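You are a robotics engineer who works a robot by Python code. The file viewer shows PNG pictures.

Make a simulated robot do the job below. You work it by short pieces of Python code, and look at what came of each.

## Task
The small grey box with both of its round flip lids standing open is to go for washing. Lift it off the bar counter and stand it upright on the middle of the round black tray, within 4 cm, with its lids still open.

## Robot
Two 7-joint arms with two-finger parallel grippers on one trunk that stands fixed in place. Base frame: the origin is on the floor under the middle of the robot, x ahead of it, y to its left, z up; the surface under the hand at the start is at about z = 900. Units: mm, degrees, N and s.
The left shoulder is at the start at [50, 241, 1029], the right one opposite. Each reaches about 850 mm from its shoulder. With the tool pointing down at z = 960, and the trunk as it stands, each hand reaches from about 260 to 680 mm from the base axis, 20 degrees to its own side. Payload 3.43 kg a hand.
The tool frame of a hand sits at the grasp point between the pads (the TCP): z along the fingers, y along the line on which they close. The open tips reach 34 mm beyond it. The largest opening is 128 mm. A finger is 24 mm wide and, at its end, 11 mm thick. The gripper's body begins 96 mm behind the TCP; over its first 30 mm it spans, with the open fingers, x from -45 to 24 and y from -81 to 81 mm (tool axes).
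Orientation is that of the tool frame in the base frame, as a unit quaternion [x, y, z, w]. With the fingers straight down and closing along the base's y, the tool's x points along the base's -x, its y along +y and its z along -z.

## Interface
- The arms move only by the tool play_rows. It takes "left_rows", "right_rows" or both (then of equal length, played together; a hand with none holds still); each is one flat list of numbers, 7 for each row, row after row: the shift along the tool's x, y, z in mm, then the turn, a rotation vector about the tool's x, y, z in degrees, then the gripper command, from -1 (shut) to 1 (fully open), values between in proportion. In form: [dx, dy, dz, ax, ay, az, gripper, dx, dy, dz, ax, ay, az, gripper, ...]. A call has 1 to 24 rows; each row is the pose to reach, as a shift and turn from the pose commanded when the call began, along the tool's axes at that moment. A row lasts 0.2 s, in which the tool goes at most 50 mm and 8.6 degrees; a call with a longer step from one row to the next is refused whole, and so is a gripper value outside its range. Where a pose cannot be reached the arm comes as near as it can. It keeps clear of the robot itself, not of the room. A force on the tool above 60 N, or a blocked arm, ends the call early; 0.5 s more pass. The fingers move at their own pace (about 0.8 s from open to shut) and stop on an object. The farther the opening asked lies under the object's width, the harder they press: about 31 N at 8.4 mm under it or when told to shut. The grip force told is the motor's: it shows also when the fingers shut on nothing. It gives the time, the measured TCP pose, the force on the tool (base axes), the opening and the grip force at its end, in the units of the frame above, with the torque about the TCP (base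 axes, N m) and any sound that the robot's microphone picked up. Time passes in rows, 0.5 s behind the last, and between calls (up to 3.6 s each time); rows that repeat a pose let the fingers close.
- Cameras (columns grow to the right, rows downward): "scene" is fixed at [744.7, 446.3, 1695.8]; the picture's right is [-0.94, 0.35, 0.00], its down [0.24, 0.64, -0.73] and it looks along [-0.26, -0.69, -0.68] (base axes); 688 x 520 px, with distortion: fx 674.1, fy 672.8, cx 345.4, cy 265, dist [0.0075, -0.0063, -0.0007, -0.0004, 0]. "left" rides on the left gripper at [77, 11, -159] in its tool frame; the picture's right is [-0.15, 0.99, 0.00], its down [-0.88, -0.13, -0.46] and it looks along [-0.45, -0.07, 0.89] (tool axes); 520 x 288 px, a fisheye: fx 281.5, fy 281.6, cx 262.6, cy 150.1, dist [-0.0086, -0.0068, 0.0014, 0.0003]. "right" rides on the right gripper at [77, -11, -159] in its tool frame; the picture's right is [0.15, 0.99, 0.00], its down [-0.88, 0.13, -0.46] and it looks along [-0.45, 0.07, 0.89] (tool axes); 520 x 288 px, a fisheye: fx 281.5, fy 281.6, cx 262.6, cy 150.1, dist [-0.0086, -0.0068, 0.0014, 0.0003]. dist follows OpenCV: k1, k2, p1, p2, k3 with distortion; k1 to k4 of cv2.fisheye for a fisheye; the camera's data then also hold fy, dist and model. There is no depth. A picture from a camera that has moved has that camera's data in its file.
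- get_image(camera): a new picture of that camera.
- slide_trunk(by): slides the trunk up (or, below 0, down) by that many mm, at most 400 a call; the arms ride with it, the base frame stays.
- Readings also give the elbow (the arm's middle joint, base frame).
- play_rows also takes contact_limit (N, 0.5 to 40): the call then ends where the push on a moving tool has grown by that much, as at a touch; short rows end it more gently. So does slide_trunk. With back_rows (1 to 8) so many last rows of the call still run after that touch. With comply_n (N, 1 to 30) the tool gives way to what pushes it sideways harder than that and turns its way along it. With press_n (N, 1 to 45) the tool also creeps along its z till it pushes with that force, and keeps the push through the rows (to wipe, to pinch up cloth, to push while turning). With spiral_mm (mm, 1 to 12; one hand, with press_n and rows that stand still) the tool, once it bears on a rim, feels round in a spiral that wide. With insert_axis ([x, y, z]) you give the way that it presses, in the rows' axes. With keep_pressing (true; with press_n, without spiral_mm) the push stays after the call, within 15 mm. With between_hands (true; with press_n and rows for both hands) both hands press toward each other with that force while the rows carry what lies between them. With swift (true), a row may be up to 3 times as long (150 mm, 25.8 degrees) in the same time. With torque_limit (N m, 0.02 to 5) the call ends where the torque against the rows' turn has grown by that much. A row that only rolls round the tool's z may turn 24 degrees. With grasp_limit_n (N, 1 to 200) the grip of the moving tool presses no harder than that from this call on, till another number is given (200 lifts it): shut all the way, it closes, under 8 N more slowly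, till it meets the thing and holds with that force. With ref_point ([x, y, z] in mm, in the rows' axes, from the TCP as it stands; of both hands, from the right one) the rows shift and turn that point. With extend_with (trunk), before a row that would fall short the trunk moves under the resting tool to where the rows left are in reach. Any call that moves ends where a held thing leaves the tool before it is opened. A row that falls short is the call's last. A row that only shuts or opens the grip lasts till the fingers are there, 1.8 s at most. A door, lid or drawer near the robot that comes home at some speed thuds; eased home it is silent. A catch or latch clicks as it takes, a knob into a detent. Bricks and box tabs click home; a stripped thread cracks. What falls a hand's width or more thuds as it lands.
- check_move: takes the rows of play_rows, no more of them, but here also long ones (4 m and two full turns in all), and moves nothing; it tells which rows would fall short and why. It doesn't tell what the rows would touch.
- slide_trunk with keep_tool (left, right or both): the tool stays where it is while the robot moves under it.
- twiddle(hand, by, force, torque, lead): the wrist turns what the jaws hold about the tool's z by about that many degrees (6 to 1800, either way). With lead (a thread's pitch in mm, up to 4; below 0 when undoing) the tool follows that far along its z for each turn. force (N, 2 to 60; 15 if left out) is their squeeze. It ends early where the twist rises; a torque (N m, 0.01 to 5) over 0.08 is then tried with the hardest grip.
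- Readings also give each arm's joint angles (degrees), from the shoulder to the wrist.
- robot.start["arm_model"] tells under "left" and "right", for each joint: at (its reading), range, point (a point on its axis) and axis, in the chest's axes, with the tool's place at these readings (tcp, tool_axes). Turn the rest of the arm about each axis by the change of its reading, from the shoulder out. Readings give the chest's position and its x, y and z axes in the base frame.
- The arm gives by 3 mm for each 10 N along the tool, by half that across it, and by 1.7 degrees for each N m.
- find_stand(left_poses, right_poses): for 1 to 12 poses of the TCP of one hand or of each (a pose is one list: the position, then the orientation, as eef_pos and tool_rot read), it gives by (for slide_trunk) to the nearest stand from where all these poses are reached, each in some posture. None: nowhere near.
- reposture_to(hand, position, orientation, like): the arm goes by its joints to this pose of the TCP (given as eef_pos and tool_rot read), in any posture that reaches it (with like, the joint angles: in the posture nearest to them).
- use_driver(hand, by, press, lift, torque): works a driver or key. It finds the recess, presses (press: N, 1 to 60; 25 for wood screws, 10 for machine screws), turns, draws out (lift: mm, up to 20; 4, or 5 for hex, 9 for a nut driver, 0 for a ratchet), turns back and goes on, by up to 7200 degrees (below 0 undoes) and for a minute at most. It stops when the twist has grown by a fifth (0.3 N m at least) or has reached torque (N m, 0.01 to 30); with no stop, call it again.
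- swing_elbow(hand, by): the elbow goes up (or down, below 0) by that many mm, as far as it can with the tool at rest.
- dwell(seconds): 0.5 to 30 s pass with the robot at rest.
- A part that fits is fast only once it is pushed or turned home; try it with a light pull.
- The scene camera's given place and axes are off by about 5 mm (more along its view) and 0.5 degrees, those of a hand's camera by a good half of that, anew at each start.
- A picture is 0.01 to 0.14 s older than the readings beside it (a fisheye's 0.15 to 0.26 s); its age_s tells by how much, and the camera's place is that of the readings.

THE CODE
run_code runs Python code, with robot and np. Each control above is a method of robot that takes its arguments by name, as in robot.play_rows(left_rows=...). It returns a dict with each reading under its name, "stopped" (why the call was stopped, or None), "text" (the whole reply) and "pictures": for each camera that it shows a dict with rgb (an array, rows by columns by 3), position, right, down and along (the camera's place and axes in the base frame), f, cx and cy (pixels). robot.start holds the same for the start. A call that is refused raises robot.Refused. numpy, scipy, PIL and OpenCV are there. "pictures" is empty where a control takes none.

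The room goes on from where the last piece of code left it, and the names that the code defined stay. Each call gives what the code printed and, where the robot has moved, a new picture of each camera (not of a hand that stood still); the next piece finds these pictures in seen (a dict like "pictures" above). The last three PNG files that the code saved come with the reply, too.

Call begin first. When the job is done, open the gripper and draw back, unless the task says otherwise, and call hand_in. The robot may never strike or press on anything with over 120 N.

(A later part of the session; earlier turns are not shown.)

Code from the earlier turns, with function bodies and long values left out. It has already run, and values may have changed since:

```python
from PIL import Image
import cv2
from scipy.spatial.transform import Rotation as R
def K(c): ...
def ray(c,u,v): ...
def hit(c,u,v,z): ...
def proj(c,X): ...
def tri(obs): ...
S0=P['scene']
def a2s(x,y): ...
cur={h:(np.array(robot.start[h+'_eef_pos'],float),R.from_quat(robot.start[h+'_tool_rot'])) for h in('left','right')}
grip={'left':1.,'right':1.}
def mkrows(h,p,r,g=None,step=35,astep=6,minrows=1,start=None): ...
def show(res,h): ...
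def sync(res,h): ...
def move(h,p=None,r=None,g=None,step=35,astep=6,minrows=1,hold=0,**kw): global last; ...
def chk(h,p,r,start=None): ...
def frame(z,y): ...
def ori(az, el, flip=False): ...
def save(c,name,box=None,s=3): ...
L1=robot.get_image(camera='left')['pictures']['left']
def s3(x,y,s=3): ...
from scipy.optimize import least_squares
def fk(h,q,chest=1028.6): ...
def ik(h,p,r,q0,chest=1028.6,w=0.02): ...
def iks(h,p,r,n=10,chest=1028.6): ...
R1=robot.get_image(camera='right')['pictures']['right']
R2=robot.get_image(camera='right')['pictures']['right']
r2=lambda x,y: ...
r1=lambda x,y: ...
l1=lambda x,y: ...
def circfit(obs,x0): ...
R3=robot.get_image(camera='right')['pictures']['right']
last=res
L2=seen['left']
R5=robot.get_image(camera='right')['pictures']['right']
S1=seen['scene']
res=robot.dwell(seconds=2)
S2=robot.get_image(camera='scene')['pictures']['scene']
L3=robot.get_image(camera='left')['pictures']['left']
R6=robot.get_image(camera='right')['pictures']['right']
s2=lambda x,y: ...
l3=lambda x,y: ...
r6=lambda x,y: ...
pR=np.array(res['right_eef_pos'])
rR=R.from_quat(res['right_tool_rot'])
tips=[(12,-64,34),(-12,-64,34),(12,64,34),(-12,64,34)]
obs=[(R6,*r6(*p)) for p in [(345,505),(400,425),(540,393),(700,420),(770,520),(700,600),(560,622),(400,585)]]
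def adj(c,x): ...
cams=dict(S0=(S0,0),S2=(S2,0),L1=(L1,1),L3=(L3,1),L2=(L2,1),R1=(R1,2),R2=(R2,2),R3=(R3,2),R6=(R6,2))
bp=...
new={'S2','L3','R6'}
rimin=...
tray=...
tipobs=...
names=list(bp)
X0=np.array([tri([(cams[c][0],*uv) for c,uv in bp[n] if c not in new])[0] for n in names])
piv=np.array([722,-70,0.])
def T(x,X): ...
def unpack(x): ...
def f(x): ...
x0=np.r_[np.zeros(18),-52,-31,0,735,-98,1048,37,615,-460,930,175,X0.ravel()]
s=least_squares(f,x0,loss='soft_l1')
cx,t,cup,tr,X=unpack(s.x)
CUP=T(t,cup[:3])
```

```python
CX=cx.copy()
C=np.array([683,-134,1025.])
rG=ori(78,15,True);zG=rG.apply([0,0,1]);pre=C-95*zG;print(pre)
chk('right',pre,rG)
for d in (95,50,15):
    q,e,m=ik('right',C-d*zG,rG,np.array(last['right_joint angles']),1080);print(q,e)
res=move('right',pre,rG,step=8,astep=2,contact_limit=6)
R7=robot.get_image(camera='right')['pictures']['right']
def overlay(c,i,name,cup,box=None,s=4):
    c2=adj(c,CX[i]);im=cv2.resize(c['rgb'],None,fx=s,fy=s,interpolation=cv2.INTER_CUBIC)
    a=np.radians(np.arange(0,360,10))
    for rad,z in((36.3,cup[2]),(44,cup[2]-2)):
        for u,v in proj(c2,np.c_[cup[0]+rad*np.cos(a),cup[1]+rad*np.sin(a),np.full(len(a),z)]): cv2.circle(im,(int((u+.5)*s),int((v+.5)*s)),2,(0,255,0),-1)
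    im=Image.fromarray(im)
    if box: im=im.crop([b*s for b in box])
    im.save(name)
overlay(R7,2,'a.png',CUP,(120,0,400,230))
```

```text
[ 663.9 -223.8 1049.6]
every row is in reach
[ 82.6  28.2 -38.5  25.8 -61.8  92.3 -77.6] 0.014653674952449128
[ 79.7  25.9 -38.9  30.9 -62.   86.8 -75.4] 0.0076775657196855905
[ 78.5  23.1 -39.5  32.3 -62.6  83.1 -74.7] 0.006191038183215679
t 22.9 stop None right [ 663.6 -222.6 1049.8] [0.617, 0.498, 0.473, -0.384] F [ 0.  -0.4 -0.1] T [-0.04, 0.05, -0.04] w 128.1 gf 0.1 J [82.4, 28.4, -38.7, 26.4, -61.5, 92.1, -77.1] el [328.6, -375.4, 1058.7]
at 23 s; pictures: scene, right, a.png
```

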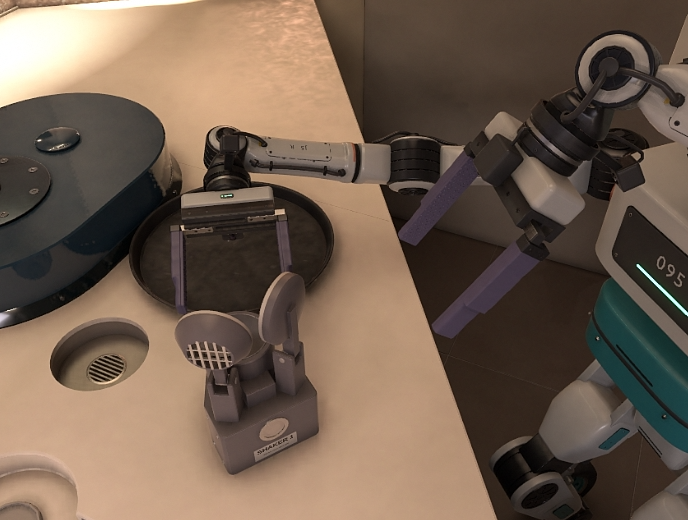

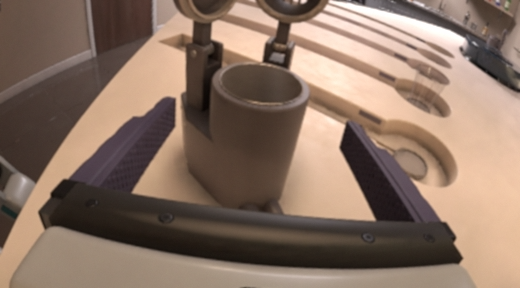

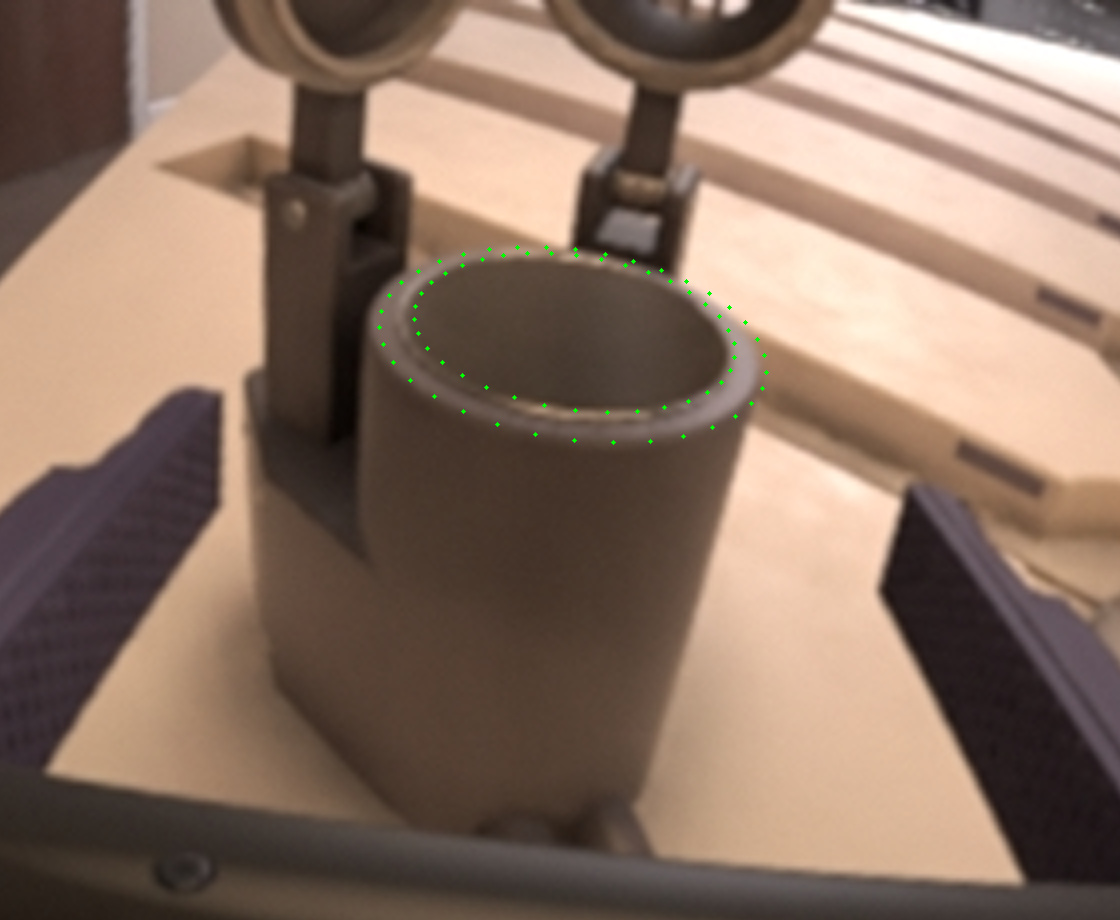

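```python
C=np.array([681.8,-133.8,1024.])
res=move('right',C-16*zG,rG,step=8,contact_limit=4)
R8=robot.get_image(camera='right')['pictures']['right']
overlay(R8,2,'a.png',CUP,(100,0,420,230))
L4=robot.get_image(camera='left')['pictures']['left']
Image.fromarray(L4['rgb']).crop((140,20,330,230)).resize((950,1050),Image.BICUBIC).rotate(180).save('b.png')
```

```text
t 26.5 stop None right [ 679.4 -149.9 1027.9] [0.617, 0.498, 0.473, -0.385] F [ 0.5 -0.4 -0.7] T [0.02, 0.0, 0.01] w 128.1 gf 0.1 J [78.3, 23.4, -39.7, 32.6, -62.3, 83.0, -74.6] el [336.2, -351.2, 1037.8]
at 27 s; pictures: scene, right, a.png, b.png
```

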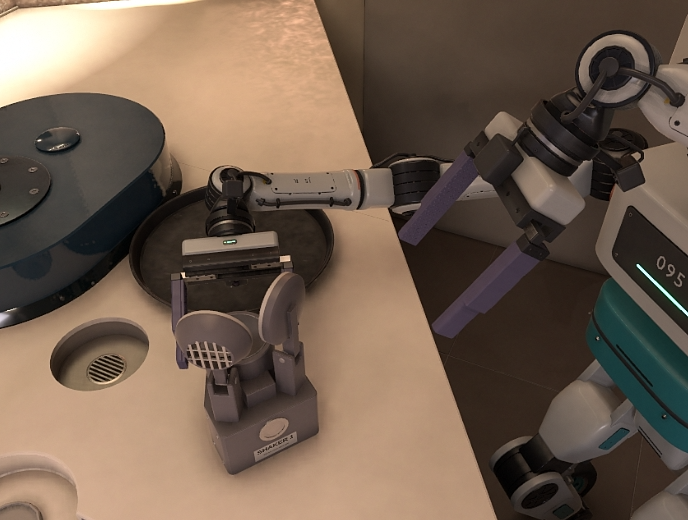

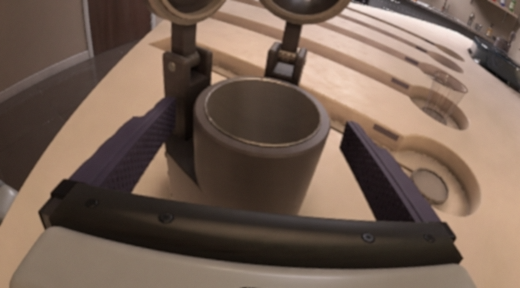

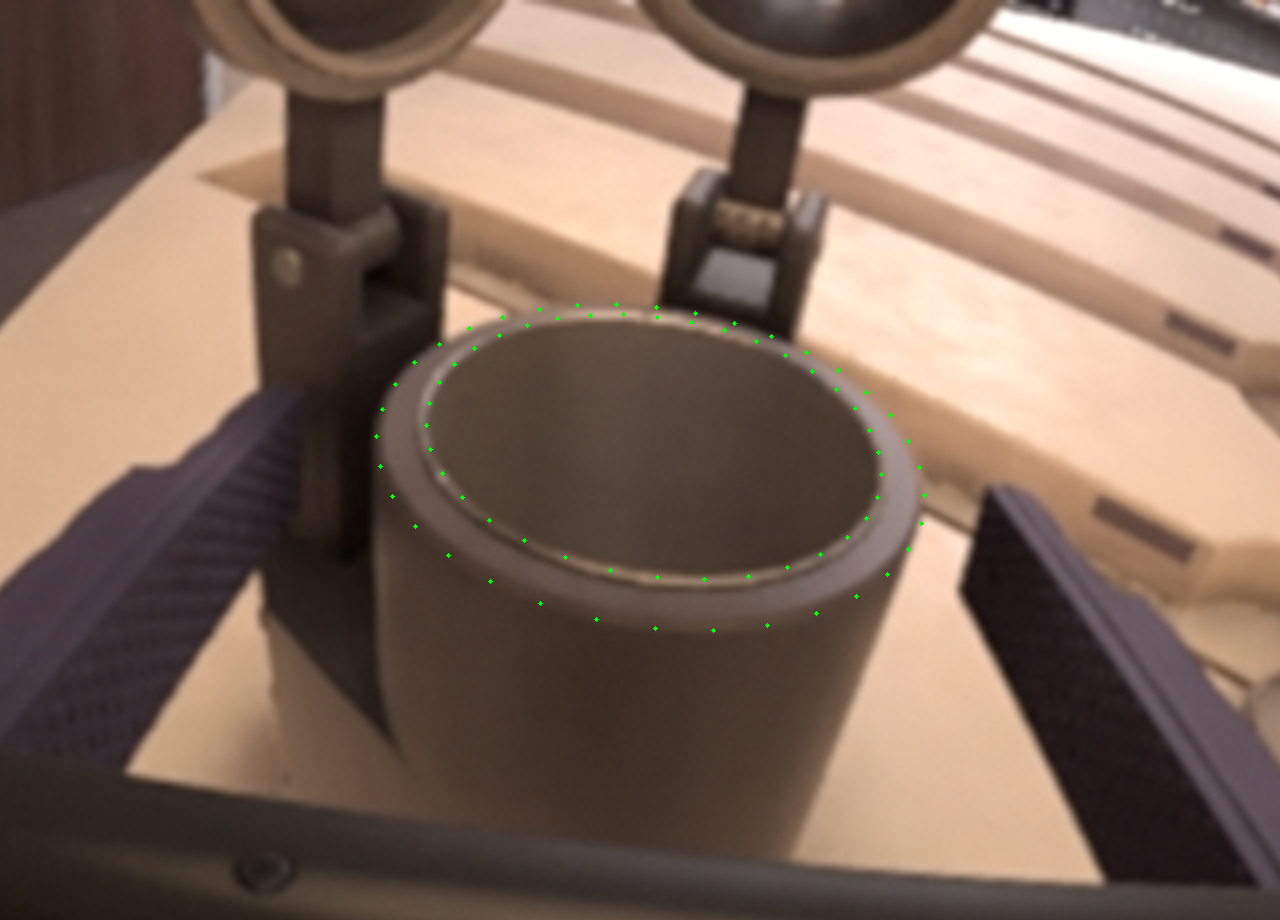

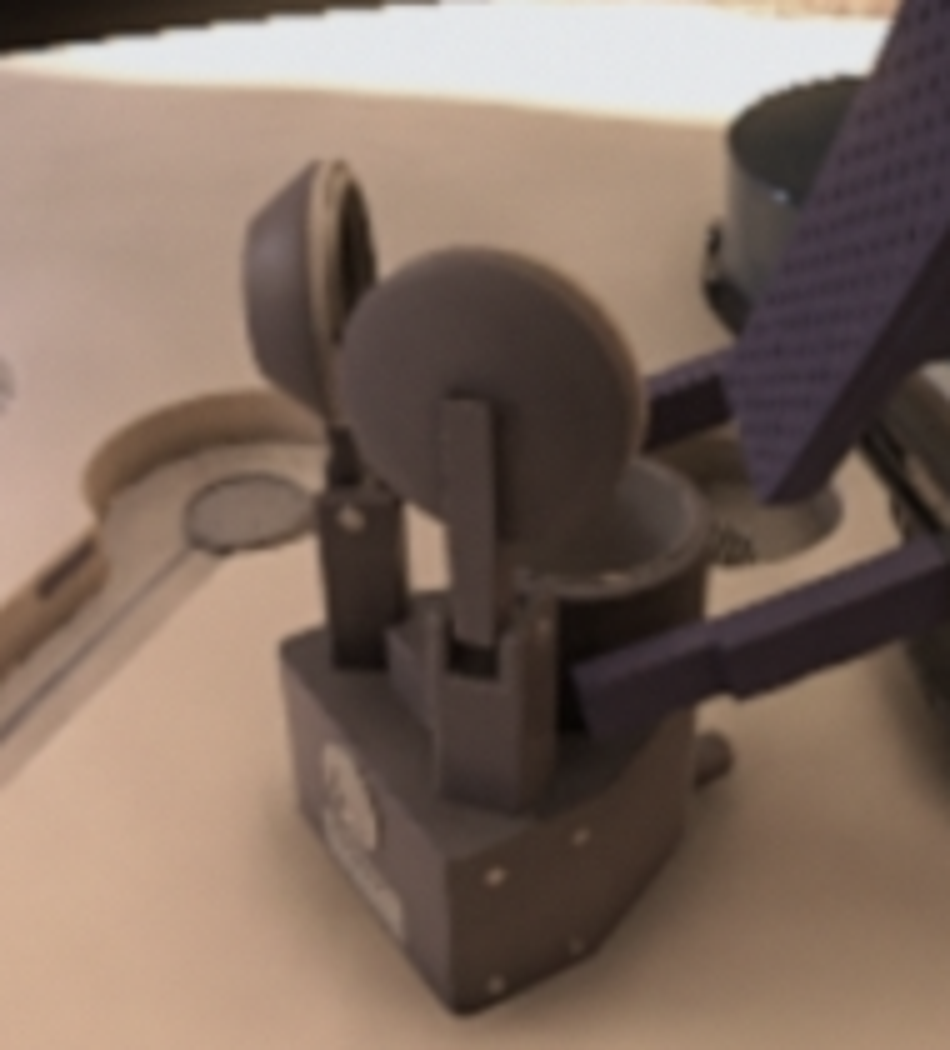

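```python
res=move('right',C-11*zG,rG,step=3,contact_limit=4)
rows=[]
for g in (0.8,0.65,0.55,0.48,0.43,0.38,0.33,0.28,0.2,0.1,-0.2,-1,-1,-1,-1): rows+= [0,0,0,0,0,0,g]
res=robot.play_rows(right_rows=rows);last=res;grip['right']=-1.;show(res,'right');print(res.get('right_mean force'))
R9=robot.get_image(camera='right')['pictures']['right']
overlay(R9,2,'a.png',CUP,(100,0,420,230))
```

```text
t 27.4 stop None right [ 678.9 -145.7 1026.9] [0.616, 0.498, 0.473, -0.386] F [-0.9 -2.4  0.6] T [0.03, 0.04, 0.15] w 128.1 gf 0.1 J [78.3, 22.9, -39.8, 32.4, -62.3, 82.8, -74.6] el [334.7, -349.1, 1035.6]
t 32.0 stop None right [ 681.4 -144.4 1026.6] [0.617, 0.499, 0.475, -0.382] F [ 0.5  0.8 -0.6] T [0.02, 0.01, -0.25] w 89.5 gf 31.2 J [78.0, 23.1, -39.8, 33.0, -62.4, 82.2, -74.6] el [337.9, -352.1, 1033.4]
[0.28, -0.43, 0.07]
at 32 s; pictures: scene, right, a.png
```

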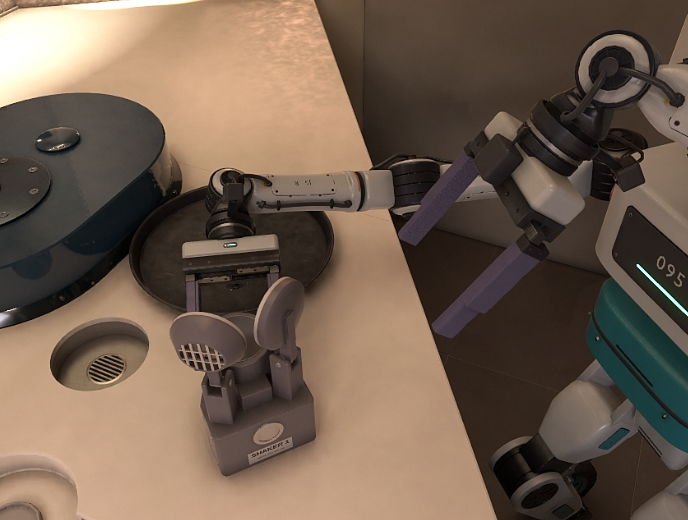

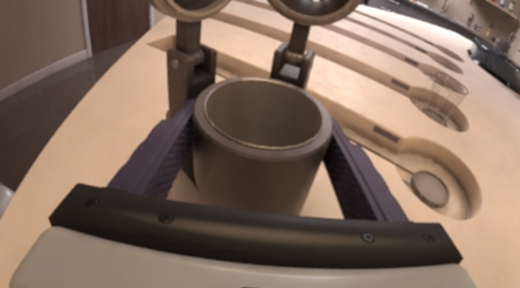

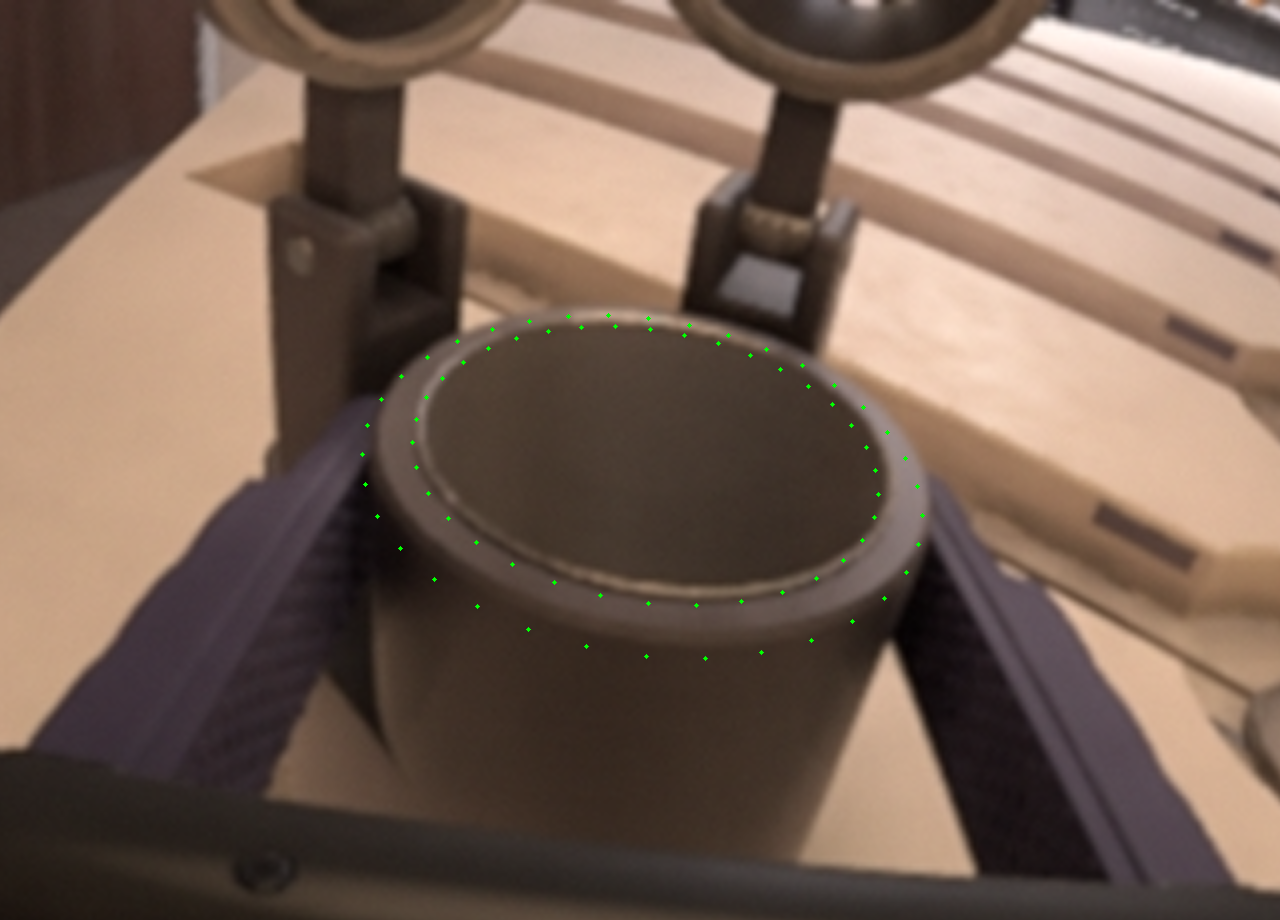

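```python
pG=cur['right'][0].copy()
res=move('right',pG+[0,0,15],rG,step=2,hold=4);print(res.get('right_mean force'))
R10=robot.get_image(camera='right')['pictures']['right']
L5=robot.get_image(camera='left')['pictures']['left']
Image.fromarray(L5['rgb']).crop((140,20,330,230)).resize((950,1050),Image.BICUBIC).rotate(180).save('b.png')
def cmp(a,b,name):
    g=lambda c:cv2.cvtColor(c['rgb'],cv2.COLOR_RGB2GRAY)
    Image.fromarray(np.dstack([g(a),g(b),g(b)])).crop((100,0,420,230)).resize((1280,920),Image.BICUBIC).save(name)
cmp(R9,R10,'a.png')
```

```text
t 34.5 stop None right [ 678.6 -143.4 1039.6] [0.616, 0.503, 0.472, -0.38] F [-0.1 -0.4 -7.3] T [-0.31, -0.09, -0.02] w 88.8 gf 28.0 J [79.5, 23.1, -40.2, 33.5, -62.7, 82.8, -73.2] el [338.5, -349.5, 1042.5]
[-0.02, 0.04, -7.5]
at 35 s; pictures: scene, right, b.png, a.png
```

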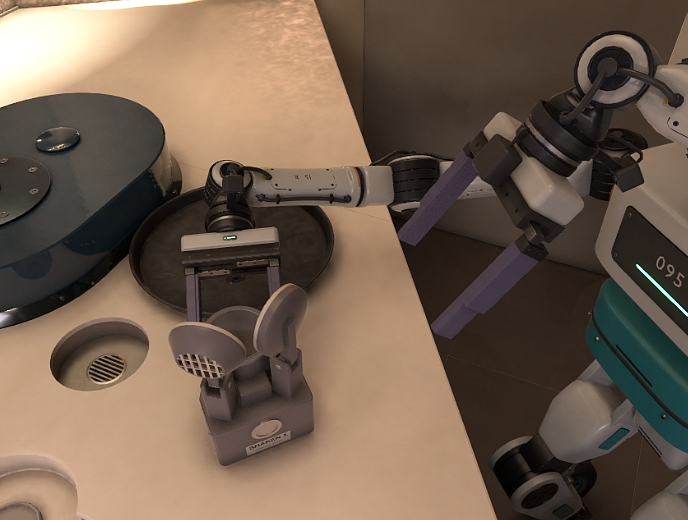

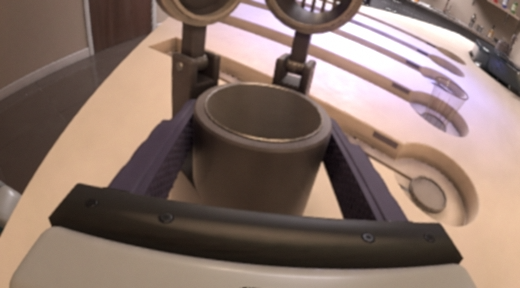

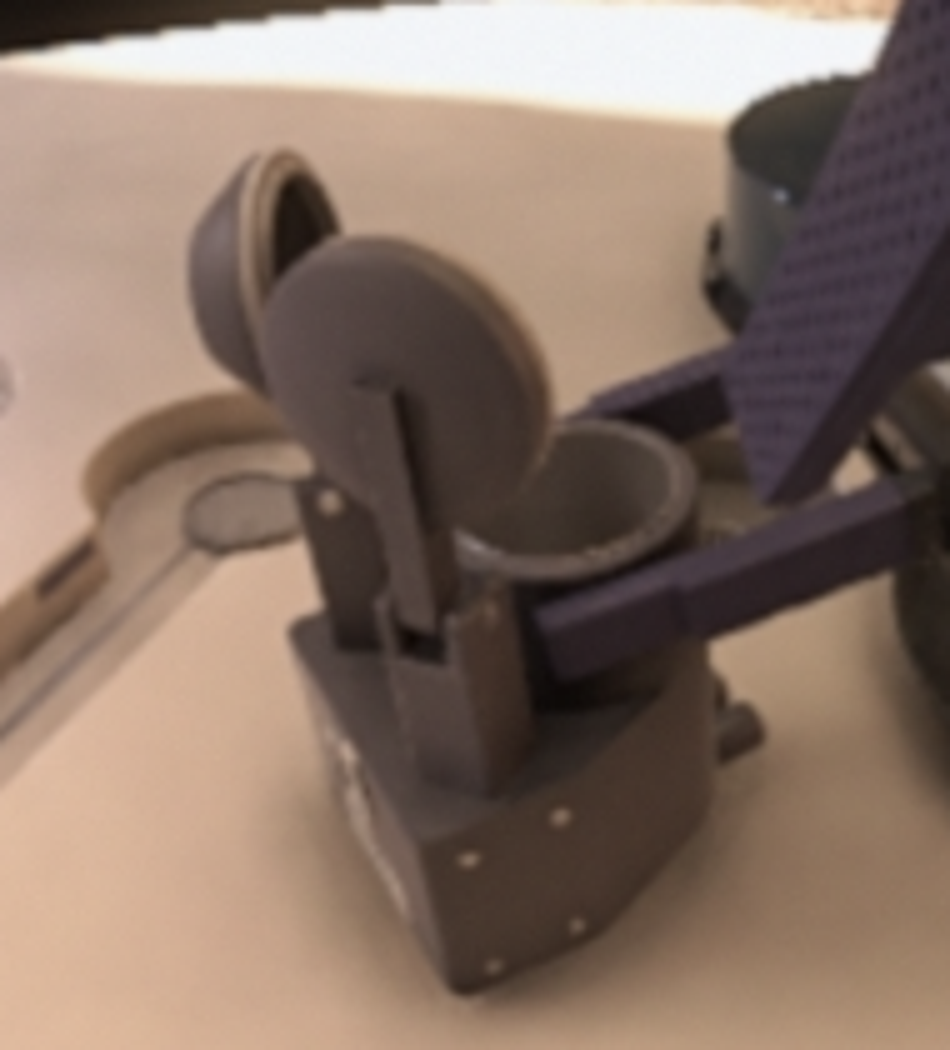

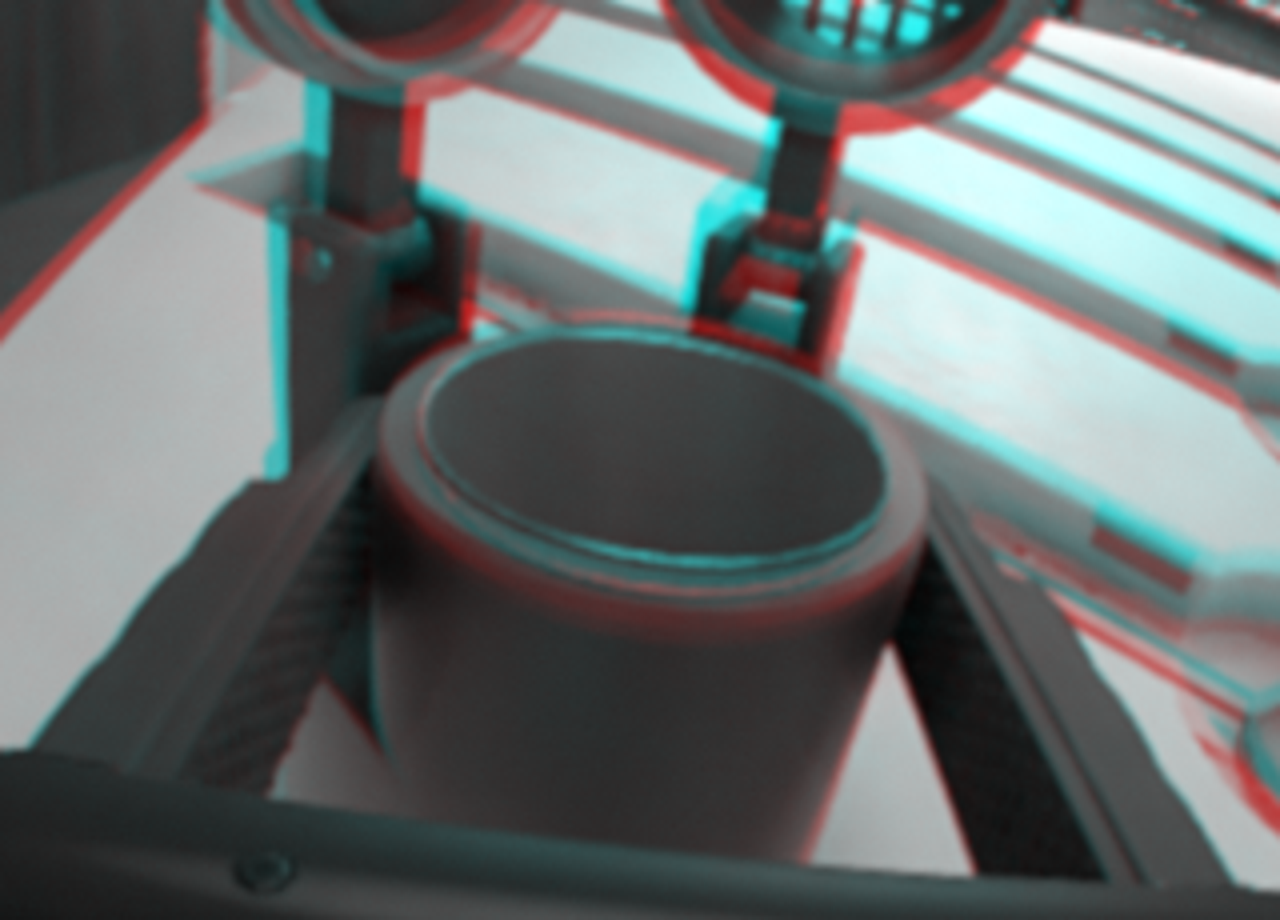

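```python
R11=robot.get_image(camera='right')['pictures']['right'];cmp(R10,R11,'a.png')
for dz in (12,9,6,3,0):
    res=move('right',pG+[0,0,dz],rG,step=1.5,hold=2);print(dz,res.get('right_mean force'))
L6=robot.get_image(camera='left')['pictures']['left']
Image.fromarray(L6['rgb']).crop((140,20,330,230)).resize((950,1050),Image.BICUBIC).rotate(180).save('b.png')
```

```text
t 35.6 stop None right [ 679.2 -144.2 1038.5] [0.614, 0.502, 0.474, -0.382] F [-2.1 -1.8 -3.5] T [-0.09, -0.11, 0.05] w 88.8 gf 27.7 J [79.4, 23.0, -39.9, 32.7, -62.4, 83.1, -74.0] el [335.3, -350.8, 1042.7]
12 [-1.24, -0.7, -3.5]
t 36.7 stop None right [ 679.1 -145.2 1037.6] [0.612, 0.499, 0.478, -0.384] F [-3.1 -2.3  1.1] T [0.17, -0.25, 0.07] w 88.8 gf 27.9 J [78.2, 23.6, -39.5, 34.4, -62.0, 82.2, -73.6] el [334.4, -354.1, 1032.3]
9 [-2.03, -2.45, 1.06]
t 37.8 stop None right [ 677.8 -145.5 1037.6] [0.61, 0.5, 0.479, -0.384] F [-1.9 -3.4  2.9] T [0.24, -0.29, 0.04] w 88.8 gf 27.6 J [77.9, 23.9, -39.4, 34.9, -61.8, 82.0, -73.8] el [333.3, -356.5, 1036.3]
6 [-2.15, -3.04, 2.67]
t 38.9 stop None right [ 677.8 -144.  1033.3] [0.61, 0.498, 0.483, -0.383] F [-0.9 -2.2  2.7] T [0.36, -0.47, -0.01] w 88.7 gf 27.2 J [77.2, 24.0, -39.2, 35.5, -61.7, 81.5, -74.1] el [334.1, -352.3, 1027.9]
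3 [-1.3, -2.34, 2.63]
!! time_s: 40.0
left_eef_pos: [479.4, -1.4, 1221.2]
left_tool_rot: [0.084, 0.95, -0.026, 0.3]
left_wrist_force: [-0.3, 0.0, 0.8]
left_mean force: [-0.13, -0.16, -0.41]
left_ft_torque: [-0.01, 0.01, 0.02]
left_width: 127.9
left_gripper_force: 0.0
left_joint angles: [152.4, 10.1, -110.4, 78.8, 123.0, -77.0, 52.6]
left_elbow: [200.8, 276.8, 1348.0]
right_eef_pos: [678.1, -146.3, 1033.8]
right_tool_rot: [0.608, 0.498, 0.484, -0.384]
right_wrist_force: [-2.0, -3.7, 5.5]
right_mean force: [-1.64, -3.6, 5.03]
right_ft_torque: [0.46, -0.48, 0.0]
right_width: 88.7
right_gripper_force: 27.5
right_joint angles: [77.0, 24.0, -39.1, 35.3, -61.6, 81.5, -74.4]
right_elbow: [338.5, -356.7, 1031.7]
right joints allow a turn about the tool's z of: [250.0, -100.0]
trunk travel left (down, up): [-251.0, 150.0]
chest position: [-0.9, -0.8, 1080.0]
chest axes: [[1.0, 0.0, 0.0009], [0.0, 1.0, 0.0004], [-0.0009, -0.0004, 1.0]]
t 40.0 stop None right [ 678.1 -146.3 1033.8] [0.608, 0.498, 0.484, -0.384] F [-2.  -3.7  5.5] T [0.46, -0.48, 0.0] w 88.7 gf 27.5 J [77.0, 24.0, -39.1, 35.3, -61.6, 81.5, -74.4] el [338.5, -356.7, 1031.7]
0 [-1.64, -3.6, 5.03]
at 40 s; pictures: scene, right, a.png, b.png
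```

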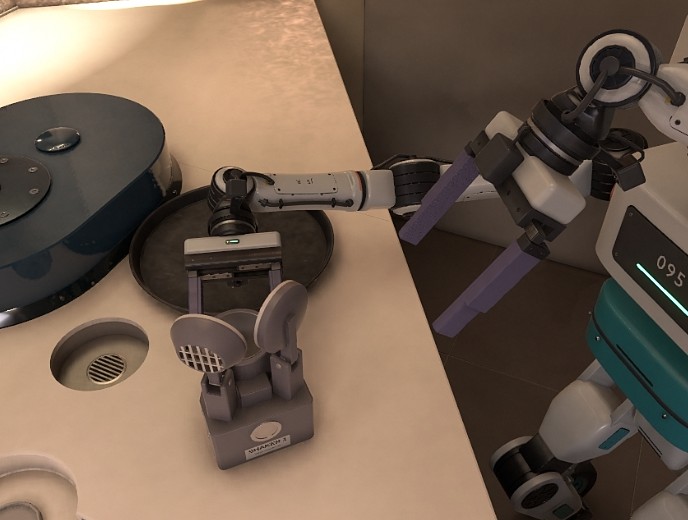

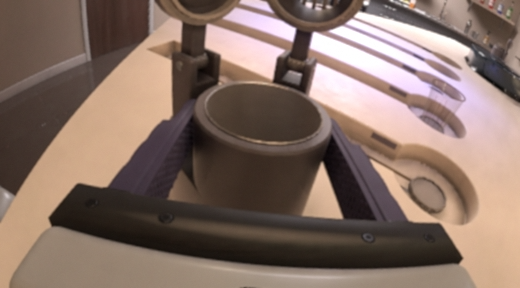

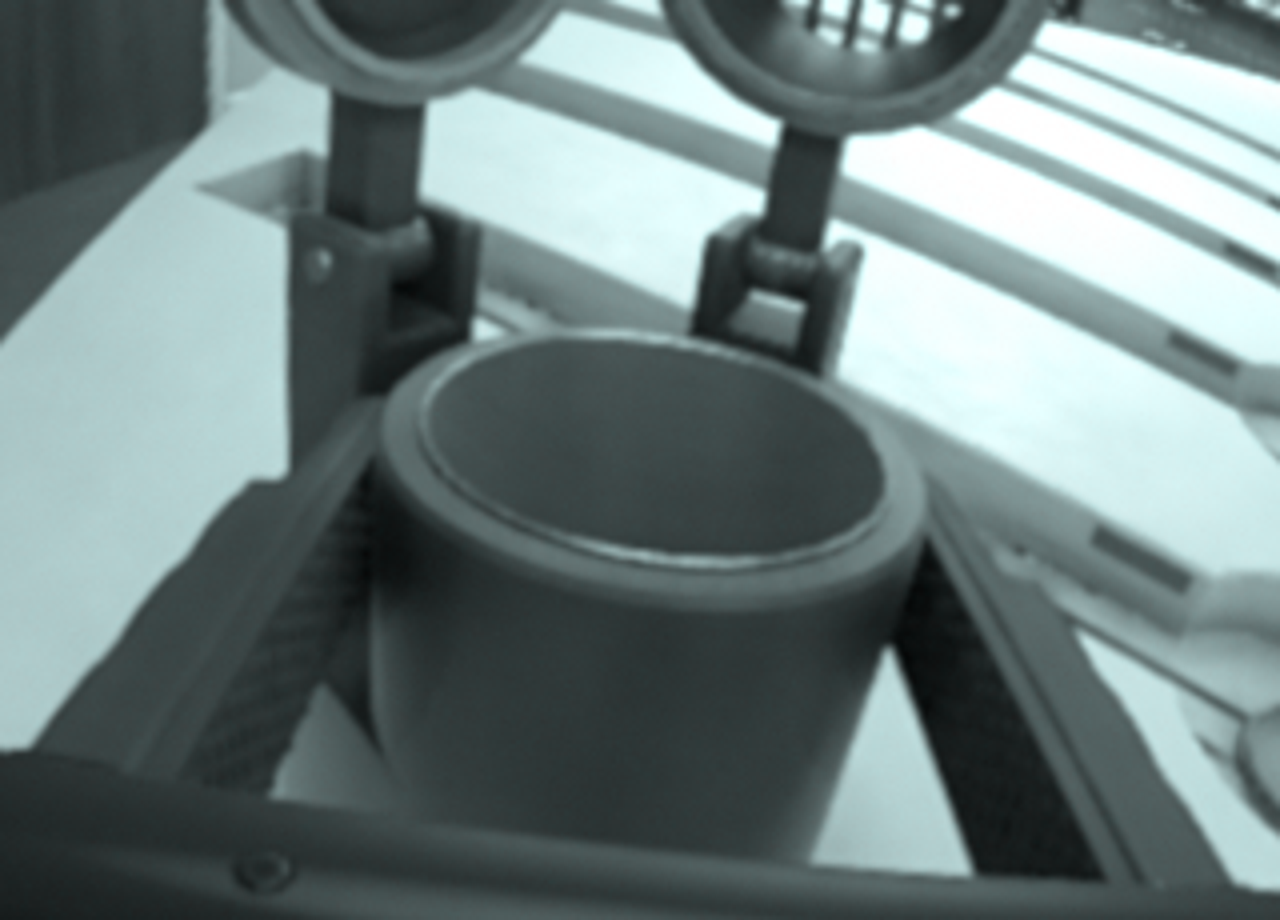

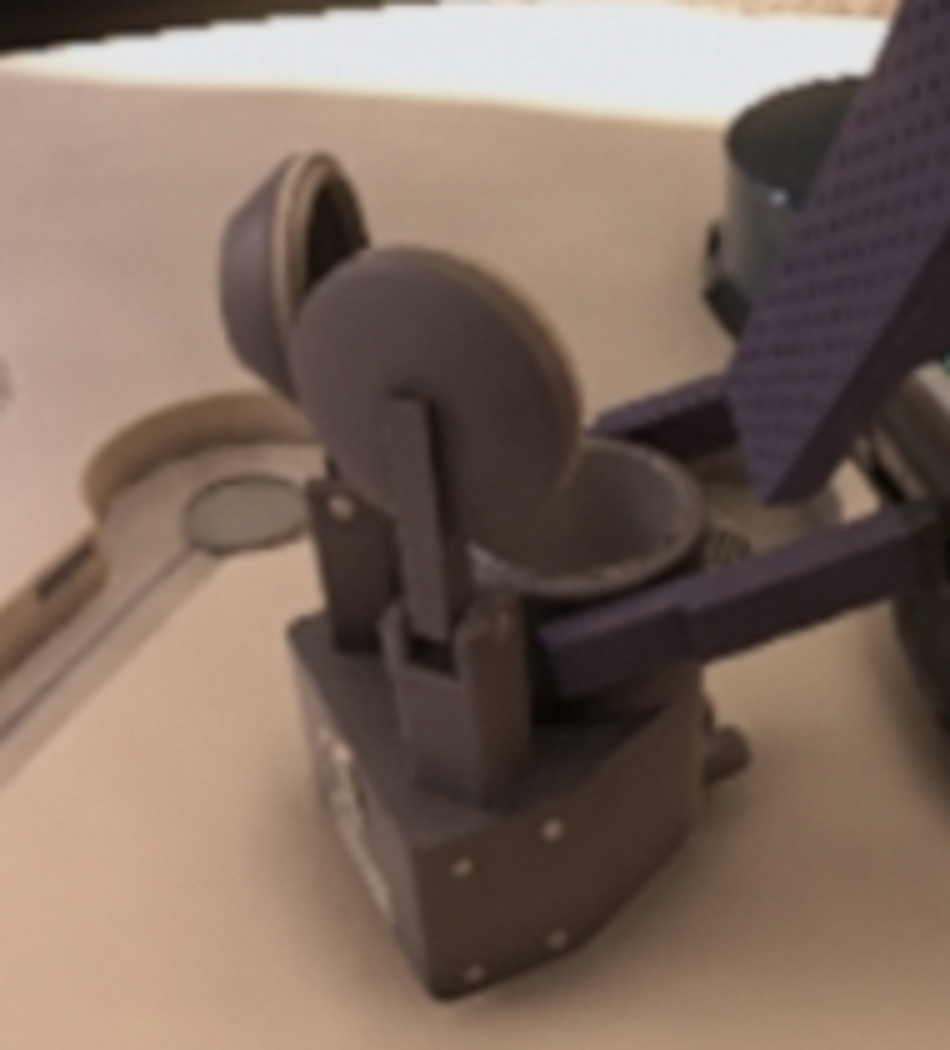

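```python
res=move('right',pG+[0,-3,-2],rG,step=1.5,hold=2);print(res.get('right_mean force'))
rows=[]
for g in (0.27,0.30,0.33,0.35,0.37,0.39,0.41,0.43,0.46,0.5,0.55,0.6,0.6): rows+= [0,0,0,0,0,0,g]
res=robot.play_rows(right_rows=rows);last=res;grip['right']=0.6;show(res,'right');print(res['text'][-200:])
L6=robot.get_image(camera='left')['pictures']['left']
Image.fromarray(L6['rgb']).crop((140,20,330,230)).resize((950,1050),Image.BICUBIC).rotate(180).save('b.png')
```

```text
t 41.9 stop None right [ 678.8 -146.  1027.7] [0.614, 0.497, 0.477, -0.386] F [-0.5 -2.1 10.2] T [0.57, -0.33, 0.07] w 88.7 gf 27.4 J [78.0, 23.0, -39.7, 32.4, -61.8, 82.5, -75.0] el [337.3, -348.9, 1032.5]
[-0.38, -2.47, 10.41]
t 47.1 stop None right [ 680.5 -146.9 1027.4] [0.624, 0.5, 0.462, -0.382] F [0.  0.3 0. ] T [0.01, 0.02, 0.01] w 102.1 gf 0.1 J [79.6, 22.6, -40.7, 30.9, -62.9, 83.6, -74.0] el [337.1, -346.7, 1043.8]
 a turn about the tool's z of: [250.0, -100.0]
trunk travel left (down, up): [-251.0, 150.0]
chest position: [-0.3, -0.1, 1080.3]
chest axes: [[1.0, 0.0, 0.0], [0.0, 1.0, 0.0002], [0.0, -0.0002, 1.0]]
at 47 s; pictures: scene, right, b.png
```

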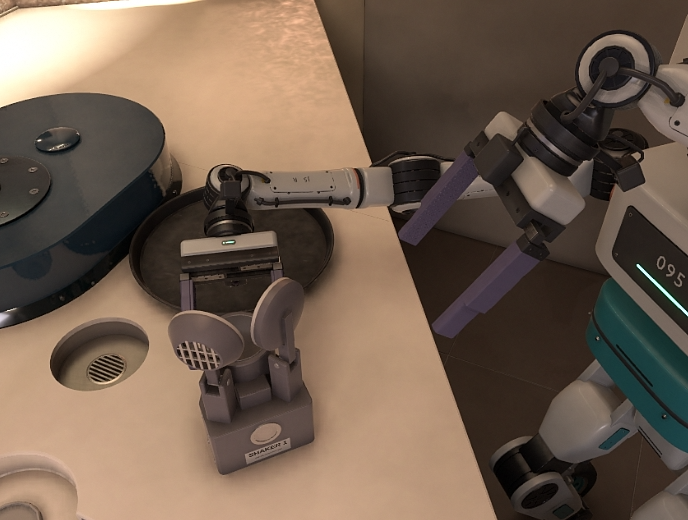

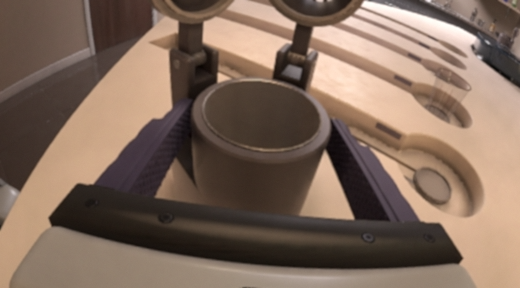

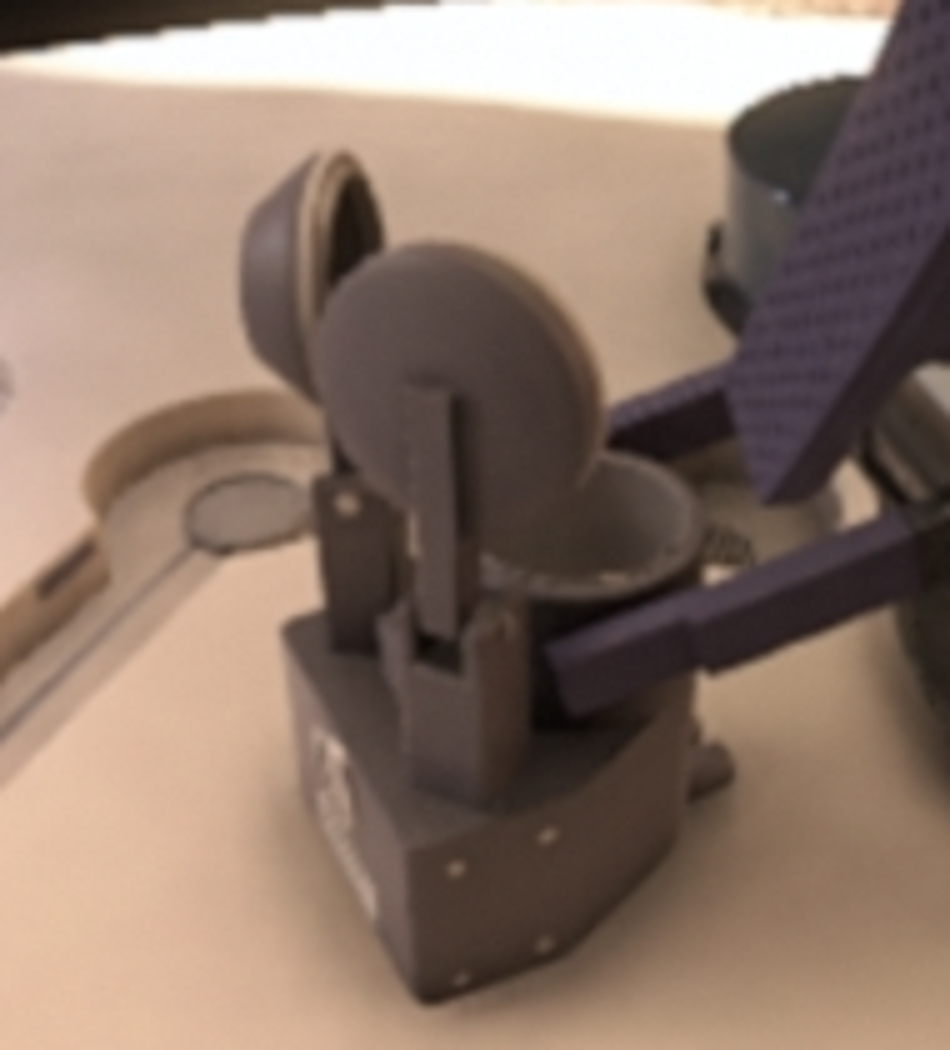

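```python
R12=seen['right'];S3=seen['scene']
sync(last,'right')
res=move('right',cur['right'][0]-70*zG+[0,0,8],rG,step=8,contact_limit=5)
R13=robot.get_image(camera='right')['pictures']['right']
save(R12,'a.png',(140,0,360,200),5);save(R13,'b.png',(140,0,360,200),5);save(seen.get('scene'),'c.png',(130,240,360,490),4)
for az in (70,74,78):
    rr=ori(az,62,True);zz=rr.apply([0,0,1]);ah=np.array([np.cos(np.radians(az)),np.sin(np.radians(az)),0])
    tcp=np.array([683,-132,994])+9*ah-34*zz
    for ch in (1180,1229):
      for d in (np.zeros(3),np.array([0,0,55]),-90*zz):
        q,e,m=ik('right',tcp+d,rr,np.array([85,25,-45,35,-30,90,-70.]),ch);print(az,ch,tcp+d,q,round(e,1),round(m))
```

```text
!! time_s: 50.4
left_eef_pos: [479.7, -0.4, 1220.9]
left_tool_rot: [0.084, 0.95, -0.026, 0.299]
left_wrist_force: [0.2, 0.4, 0.1]
left_ft_torque: [-0.02, 0.02, 0.01]
left_width: 127.9
left_gripper_force: 0.0
left_joint angles: [152.4, 10.1, -110.4, 78.7, 122.9, -77.1, 52.6]
left_elbow: [200.8, 276.8, 1348.0]
right_eef_pos: [666.7, -210.3, 1044.3]
right_tool_rot: [0.618, 0.5, 0.471, -0.383]
right_wrist_force: [0.0, 0.3, -0.3]
right_ft_torque: [-0.01, 0.0, 0.0]
right_width: 102.1
right_gripper_force: 0.1
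right_joint angles: [81.4, 27.9, -39.3, 28.1, -61.3, 90.3, -76.6]
right_elbow: [328.5, -372.8, 1052.4]
right joints allow a turn about the tool's z of: [250.0, -90.0]
trunk travel left (down, up): [-251.0, 150.0]
chest position: [-0.3, 0.0, 1080.3]
chest axes: [[1.0, 0.0, 0.0], [0.0, 1.0, 0.0001], [0.0, -0.0001, 1.0]]
t 50.4 stop None right [ 666.7 -210.3 1044.3] [0.618, 0.5, 0.471, -0.383] F [ 0.   0.3 -0.3] T [-0.01, 0.0, 0.0] w 102.1 gf 0.1 J [81.4, 27.9, -39.3, 28.1, -61.3, 90.3, -76.6] el [328.5, -372.8, 1052.4]
70 1180 [ 680.6 -138.5 1024. ] [ 92.8  16.7 -82.1  33.9 -73.4  80.1 -53.5] 0.0 32
70 1180 [ 680.6 -138.5 1079. ] [ 98.5  13.3 -82.2  27.  -71.9  85.7 -54.7] 0.0 25
70 1180 [ 666.2 -178.2 1103.5] [100.   20.6 -80.3  34.3 -72.7  88.9 -53.4] 0.0 26
70 1229 [ 680.6 -138.5 1024. ] [ 88.1  17.6 -82.5  35.8 -74.2  75.6 -54.5] 0.0 34
70 1229 [ 680.6 -138.5 1079. ] [ 93.4  16.5 -82.1  33.5 -73.3  80.7 -53.5] 0.0 31
70 1229 [ 666.2 -178.2 1103.5] [ 94.7  23.8 -79.8  40.8 -74.2  83.9 -52.3] 0.0 31
74 1180 [ 681.1 -138.7 1024. ] [ 93.3  13.3 -82.4  26.5 -71.7  82.8 -61.1] 0.0 25
74 1180 [ 681.1 -138.7 1079. ] [ 99.3   7.5 -83.   14.6 -70.   89.2 -64.5] 0.0 13
74 1180 [ 669.4 -179.3 1103.5] [100.9  15.8 -81.5  23.7 -70.9  91.8 -62.4] 0.0 22
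74 1229 [ 681.1 -138.7 1024. ] [ 88.5  14.5 -82.6  28.9 -72.3  78.3 -61.9] 0.0 27
74 1229 [ 681.1 -138.7 1079. ] [ 93.9  13.  -82.4  25.9 -71.5  83.4 -61.1] 0.0 24
74 1229 [ 669.4 -179.3 1103.5] [ 95.4  20.2 -80.6  32.8 -72.3  86.5 -60.1] 0.0 28
78 1180 [ 681.6 -138.8 1024. ] [ 94.2   6.5 -83.2  12.2 -69.7  86.9 -71.8] 0.1 10
78 1180 [ 681.6 -138.8 1079. ] [ 99.6   4.3 -82.6   7.6 -69.9  91.6 -71.6] 5.2 6
78 1180 [ 672.8 -180.1 1103.5] [102.    8.2 -83.    7.6 -69.6  95.7 -73.9] 3.6 6
78 1229 [ 681.6 -138.8 1024. ] [ 89.2   9.5 -83.   18.3 -70.4  81.7 -71. ] 0.0 16
78 1229 [ 681.6 -138.8 1079. ] [ 94.9   5.3 -83.3   9.7 -69.5  87.8 -72.7] 0.2 8
78 1229 [ 672.8 -180.1 1103.5] [ 96.5  14.5 -81.9  20.6 -70.4  89.9 -69.9] 0.0 19
at 50 s; pictures: scene, right, a.png, b.png, c.png
```

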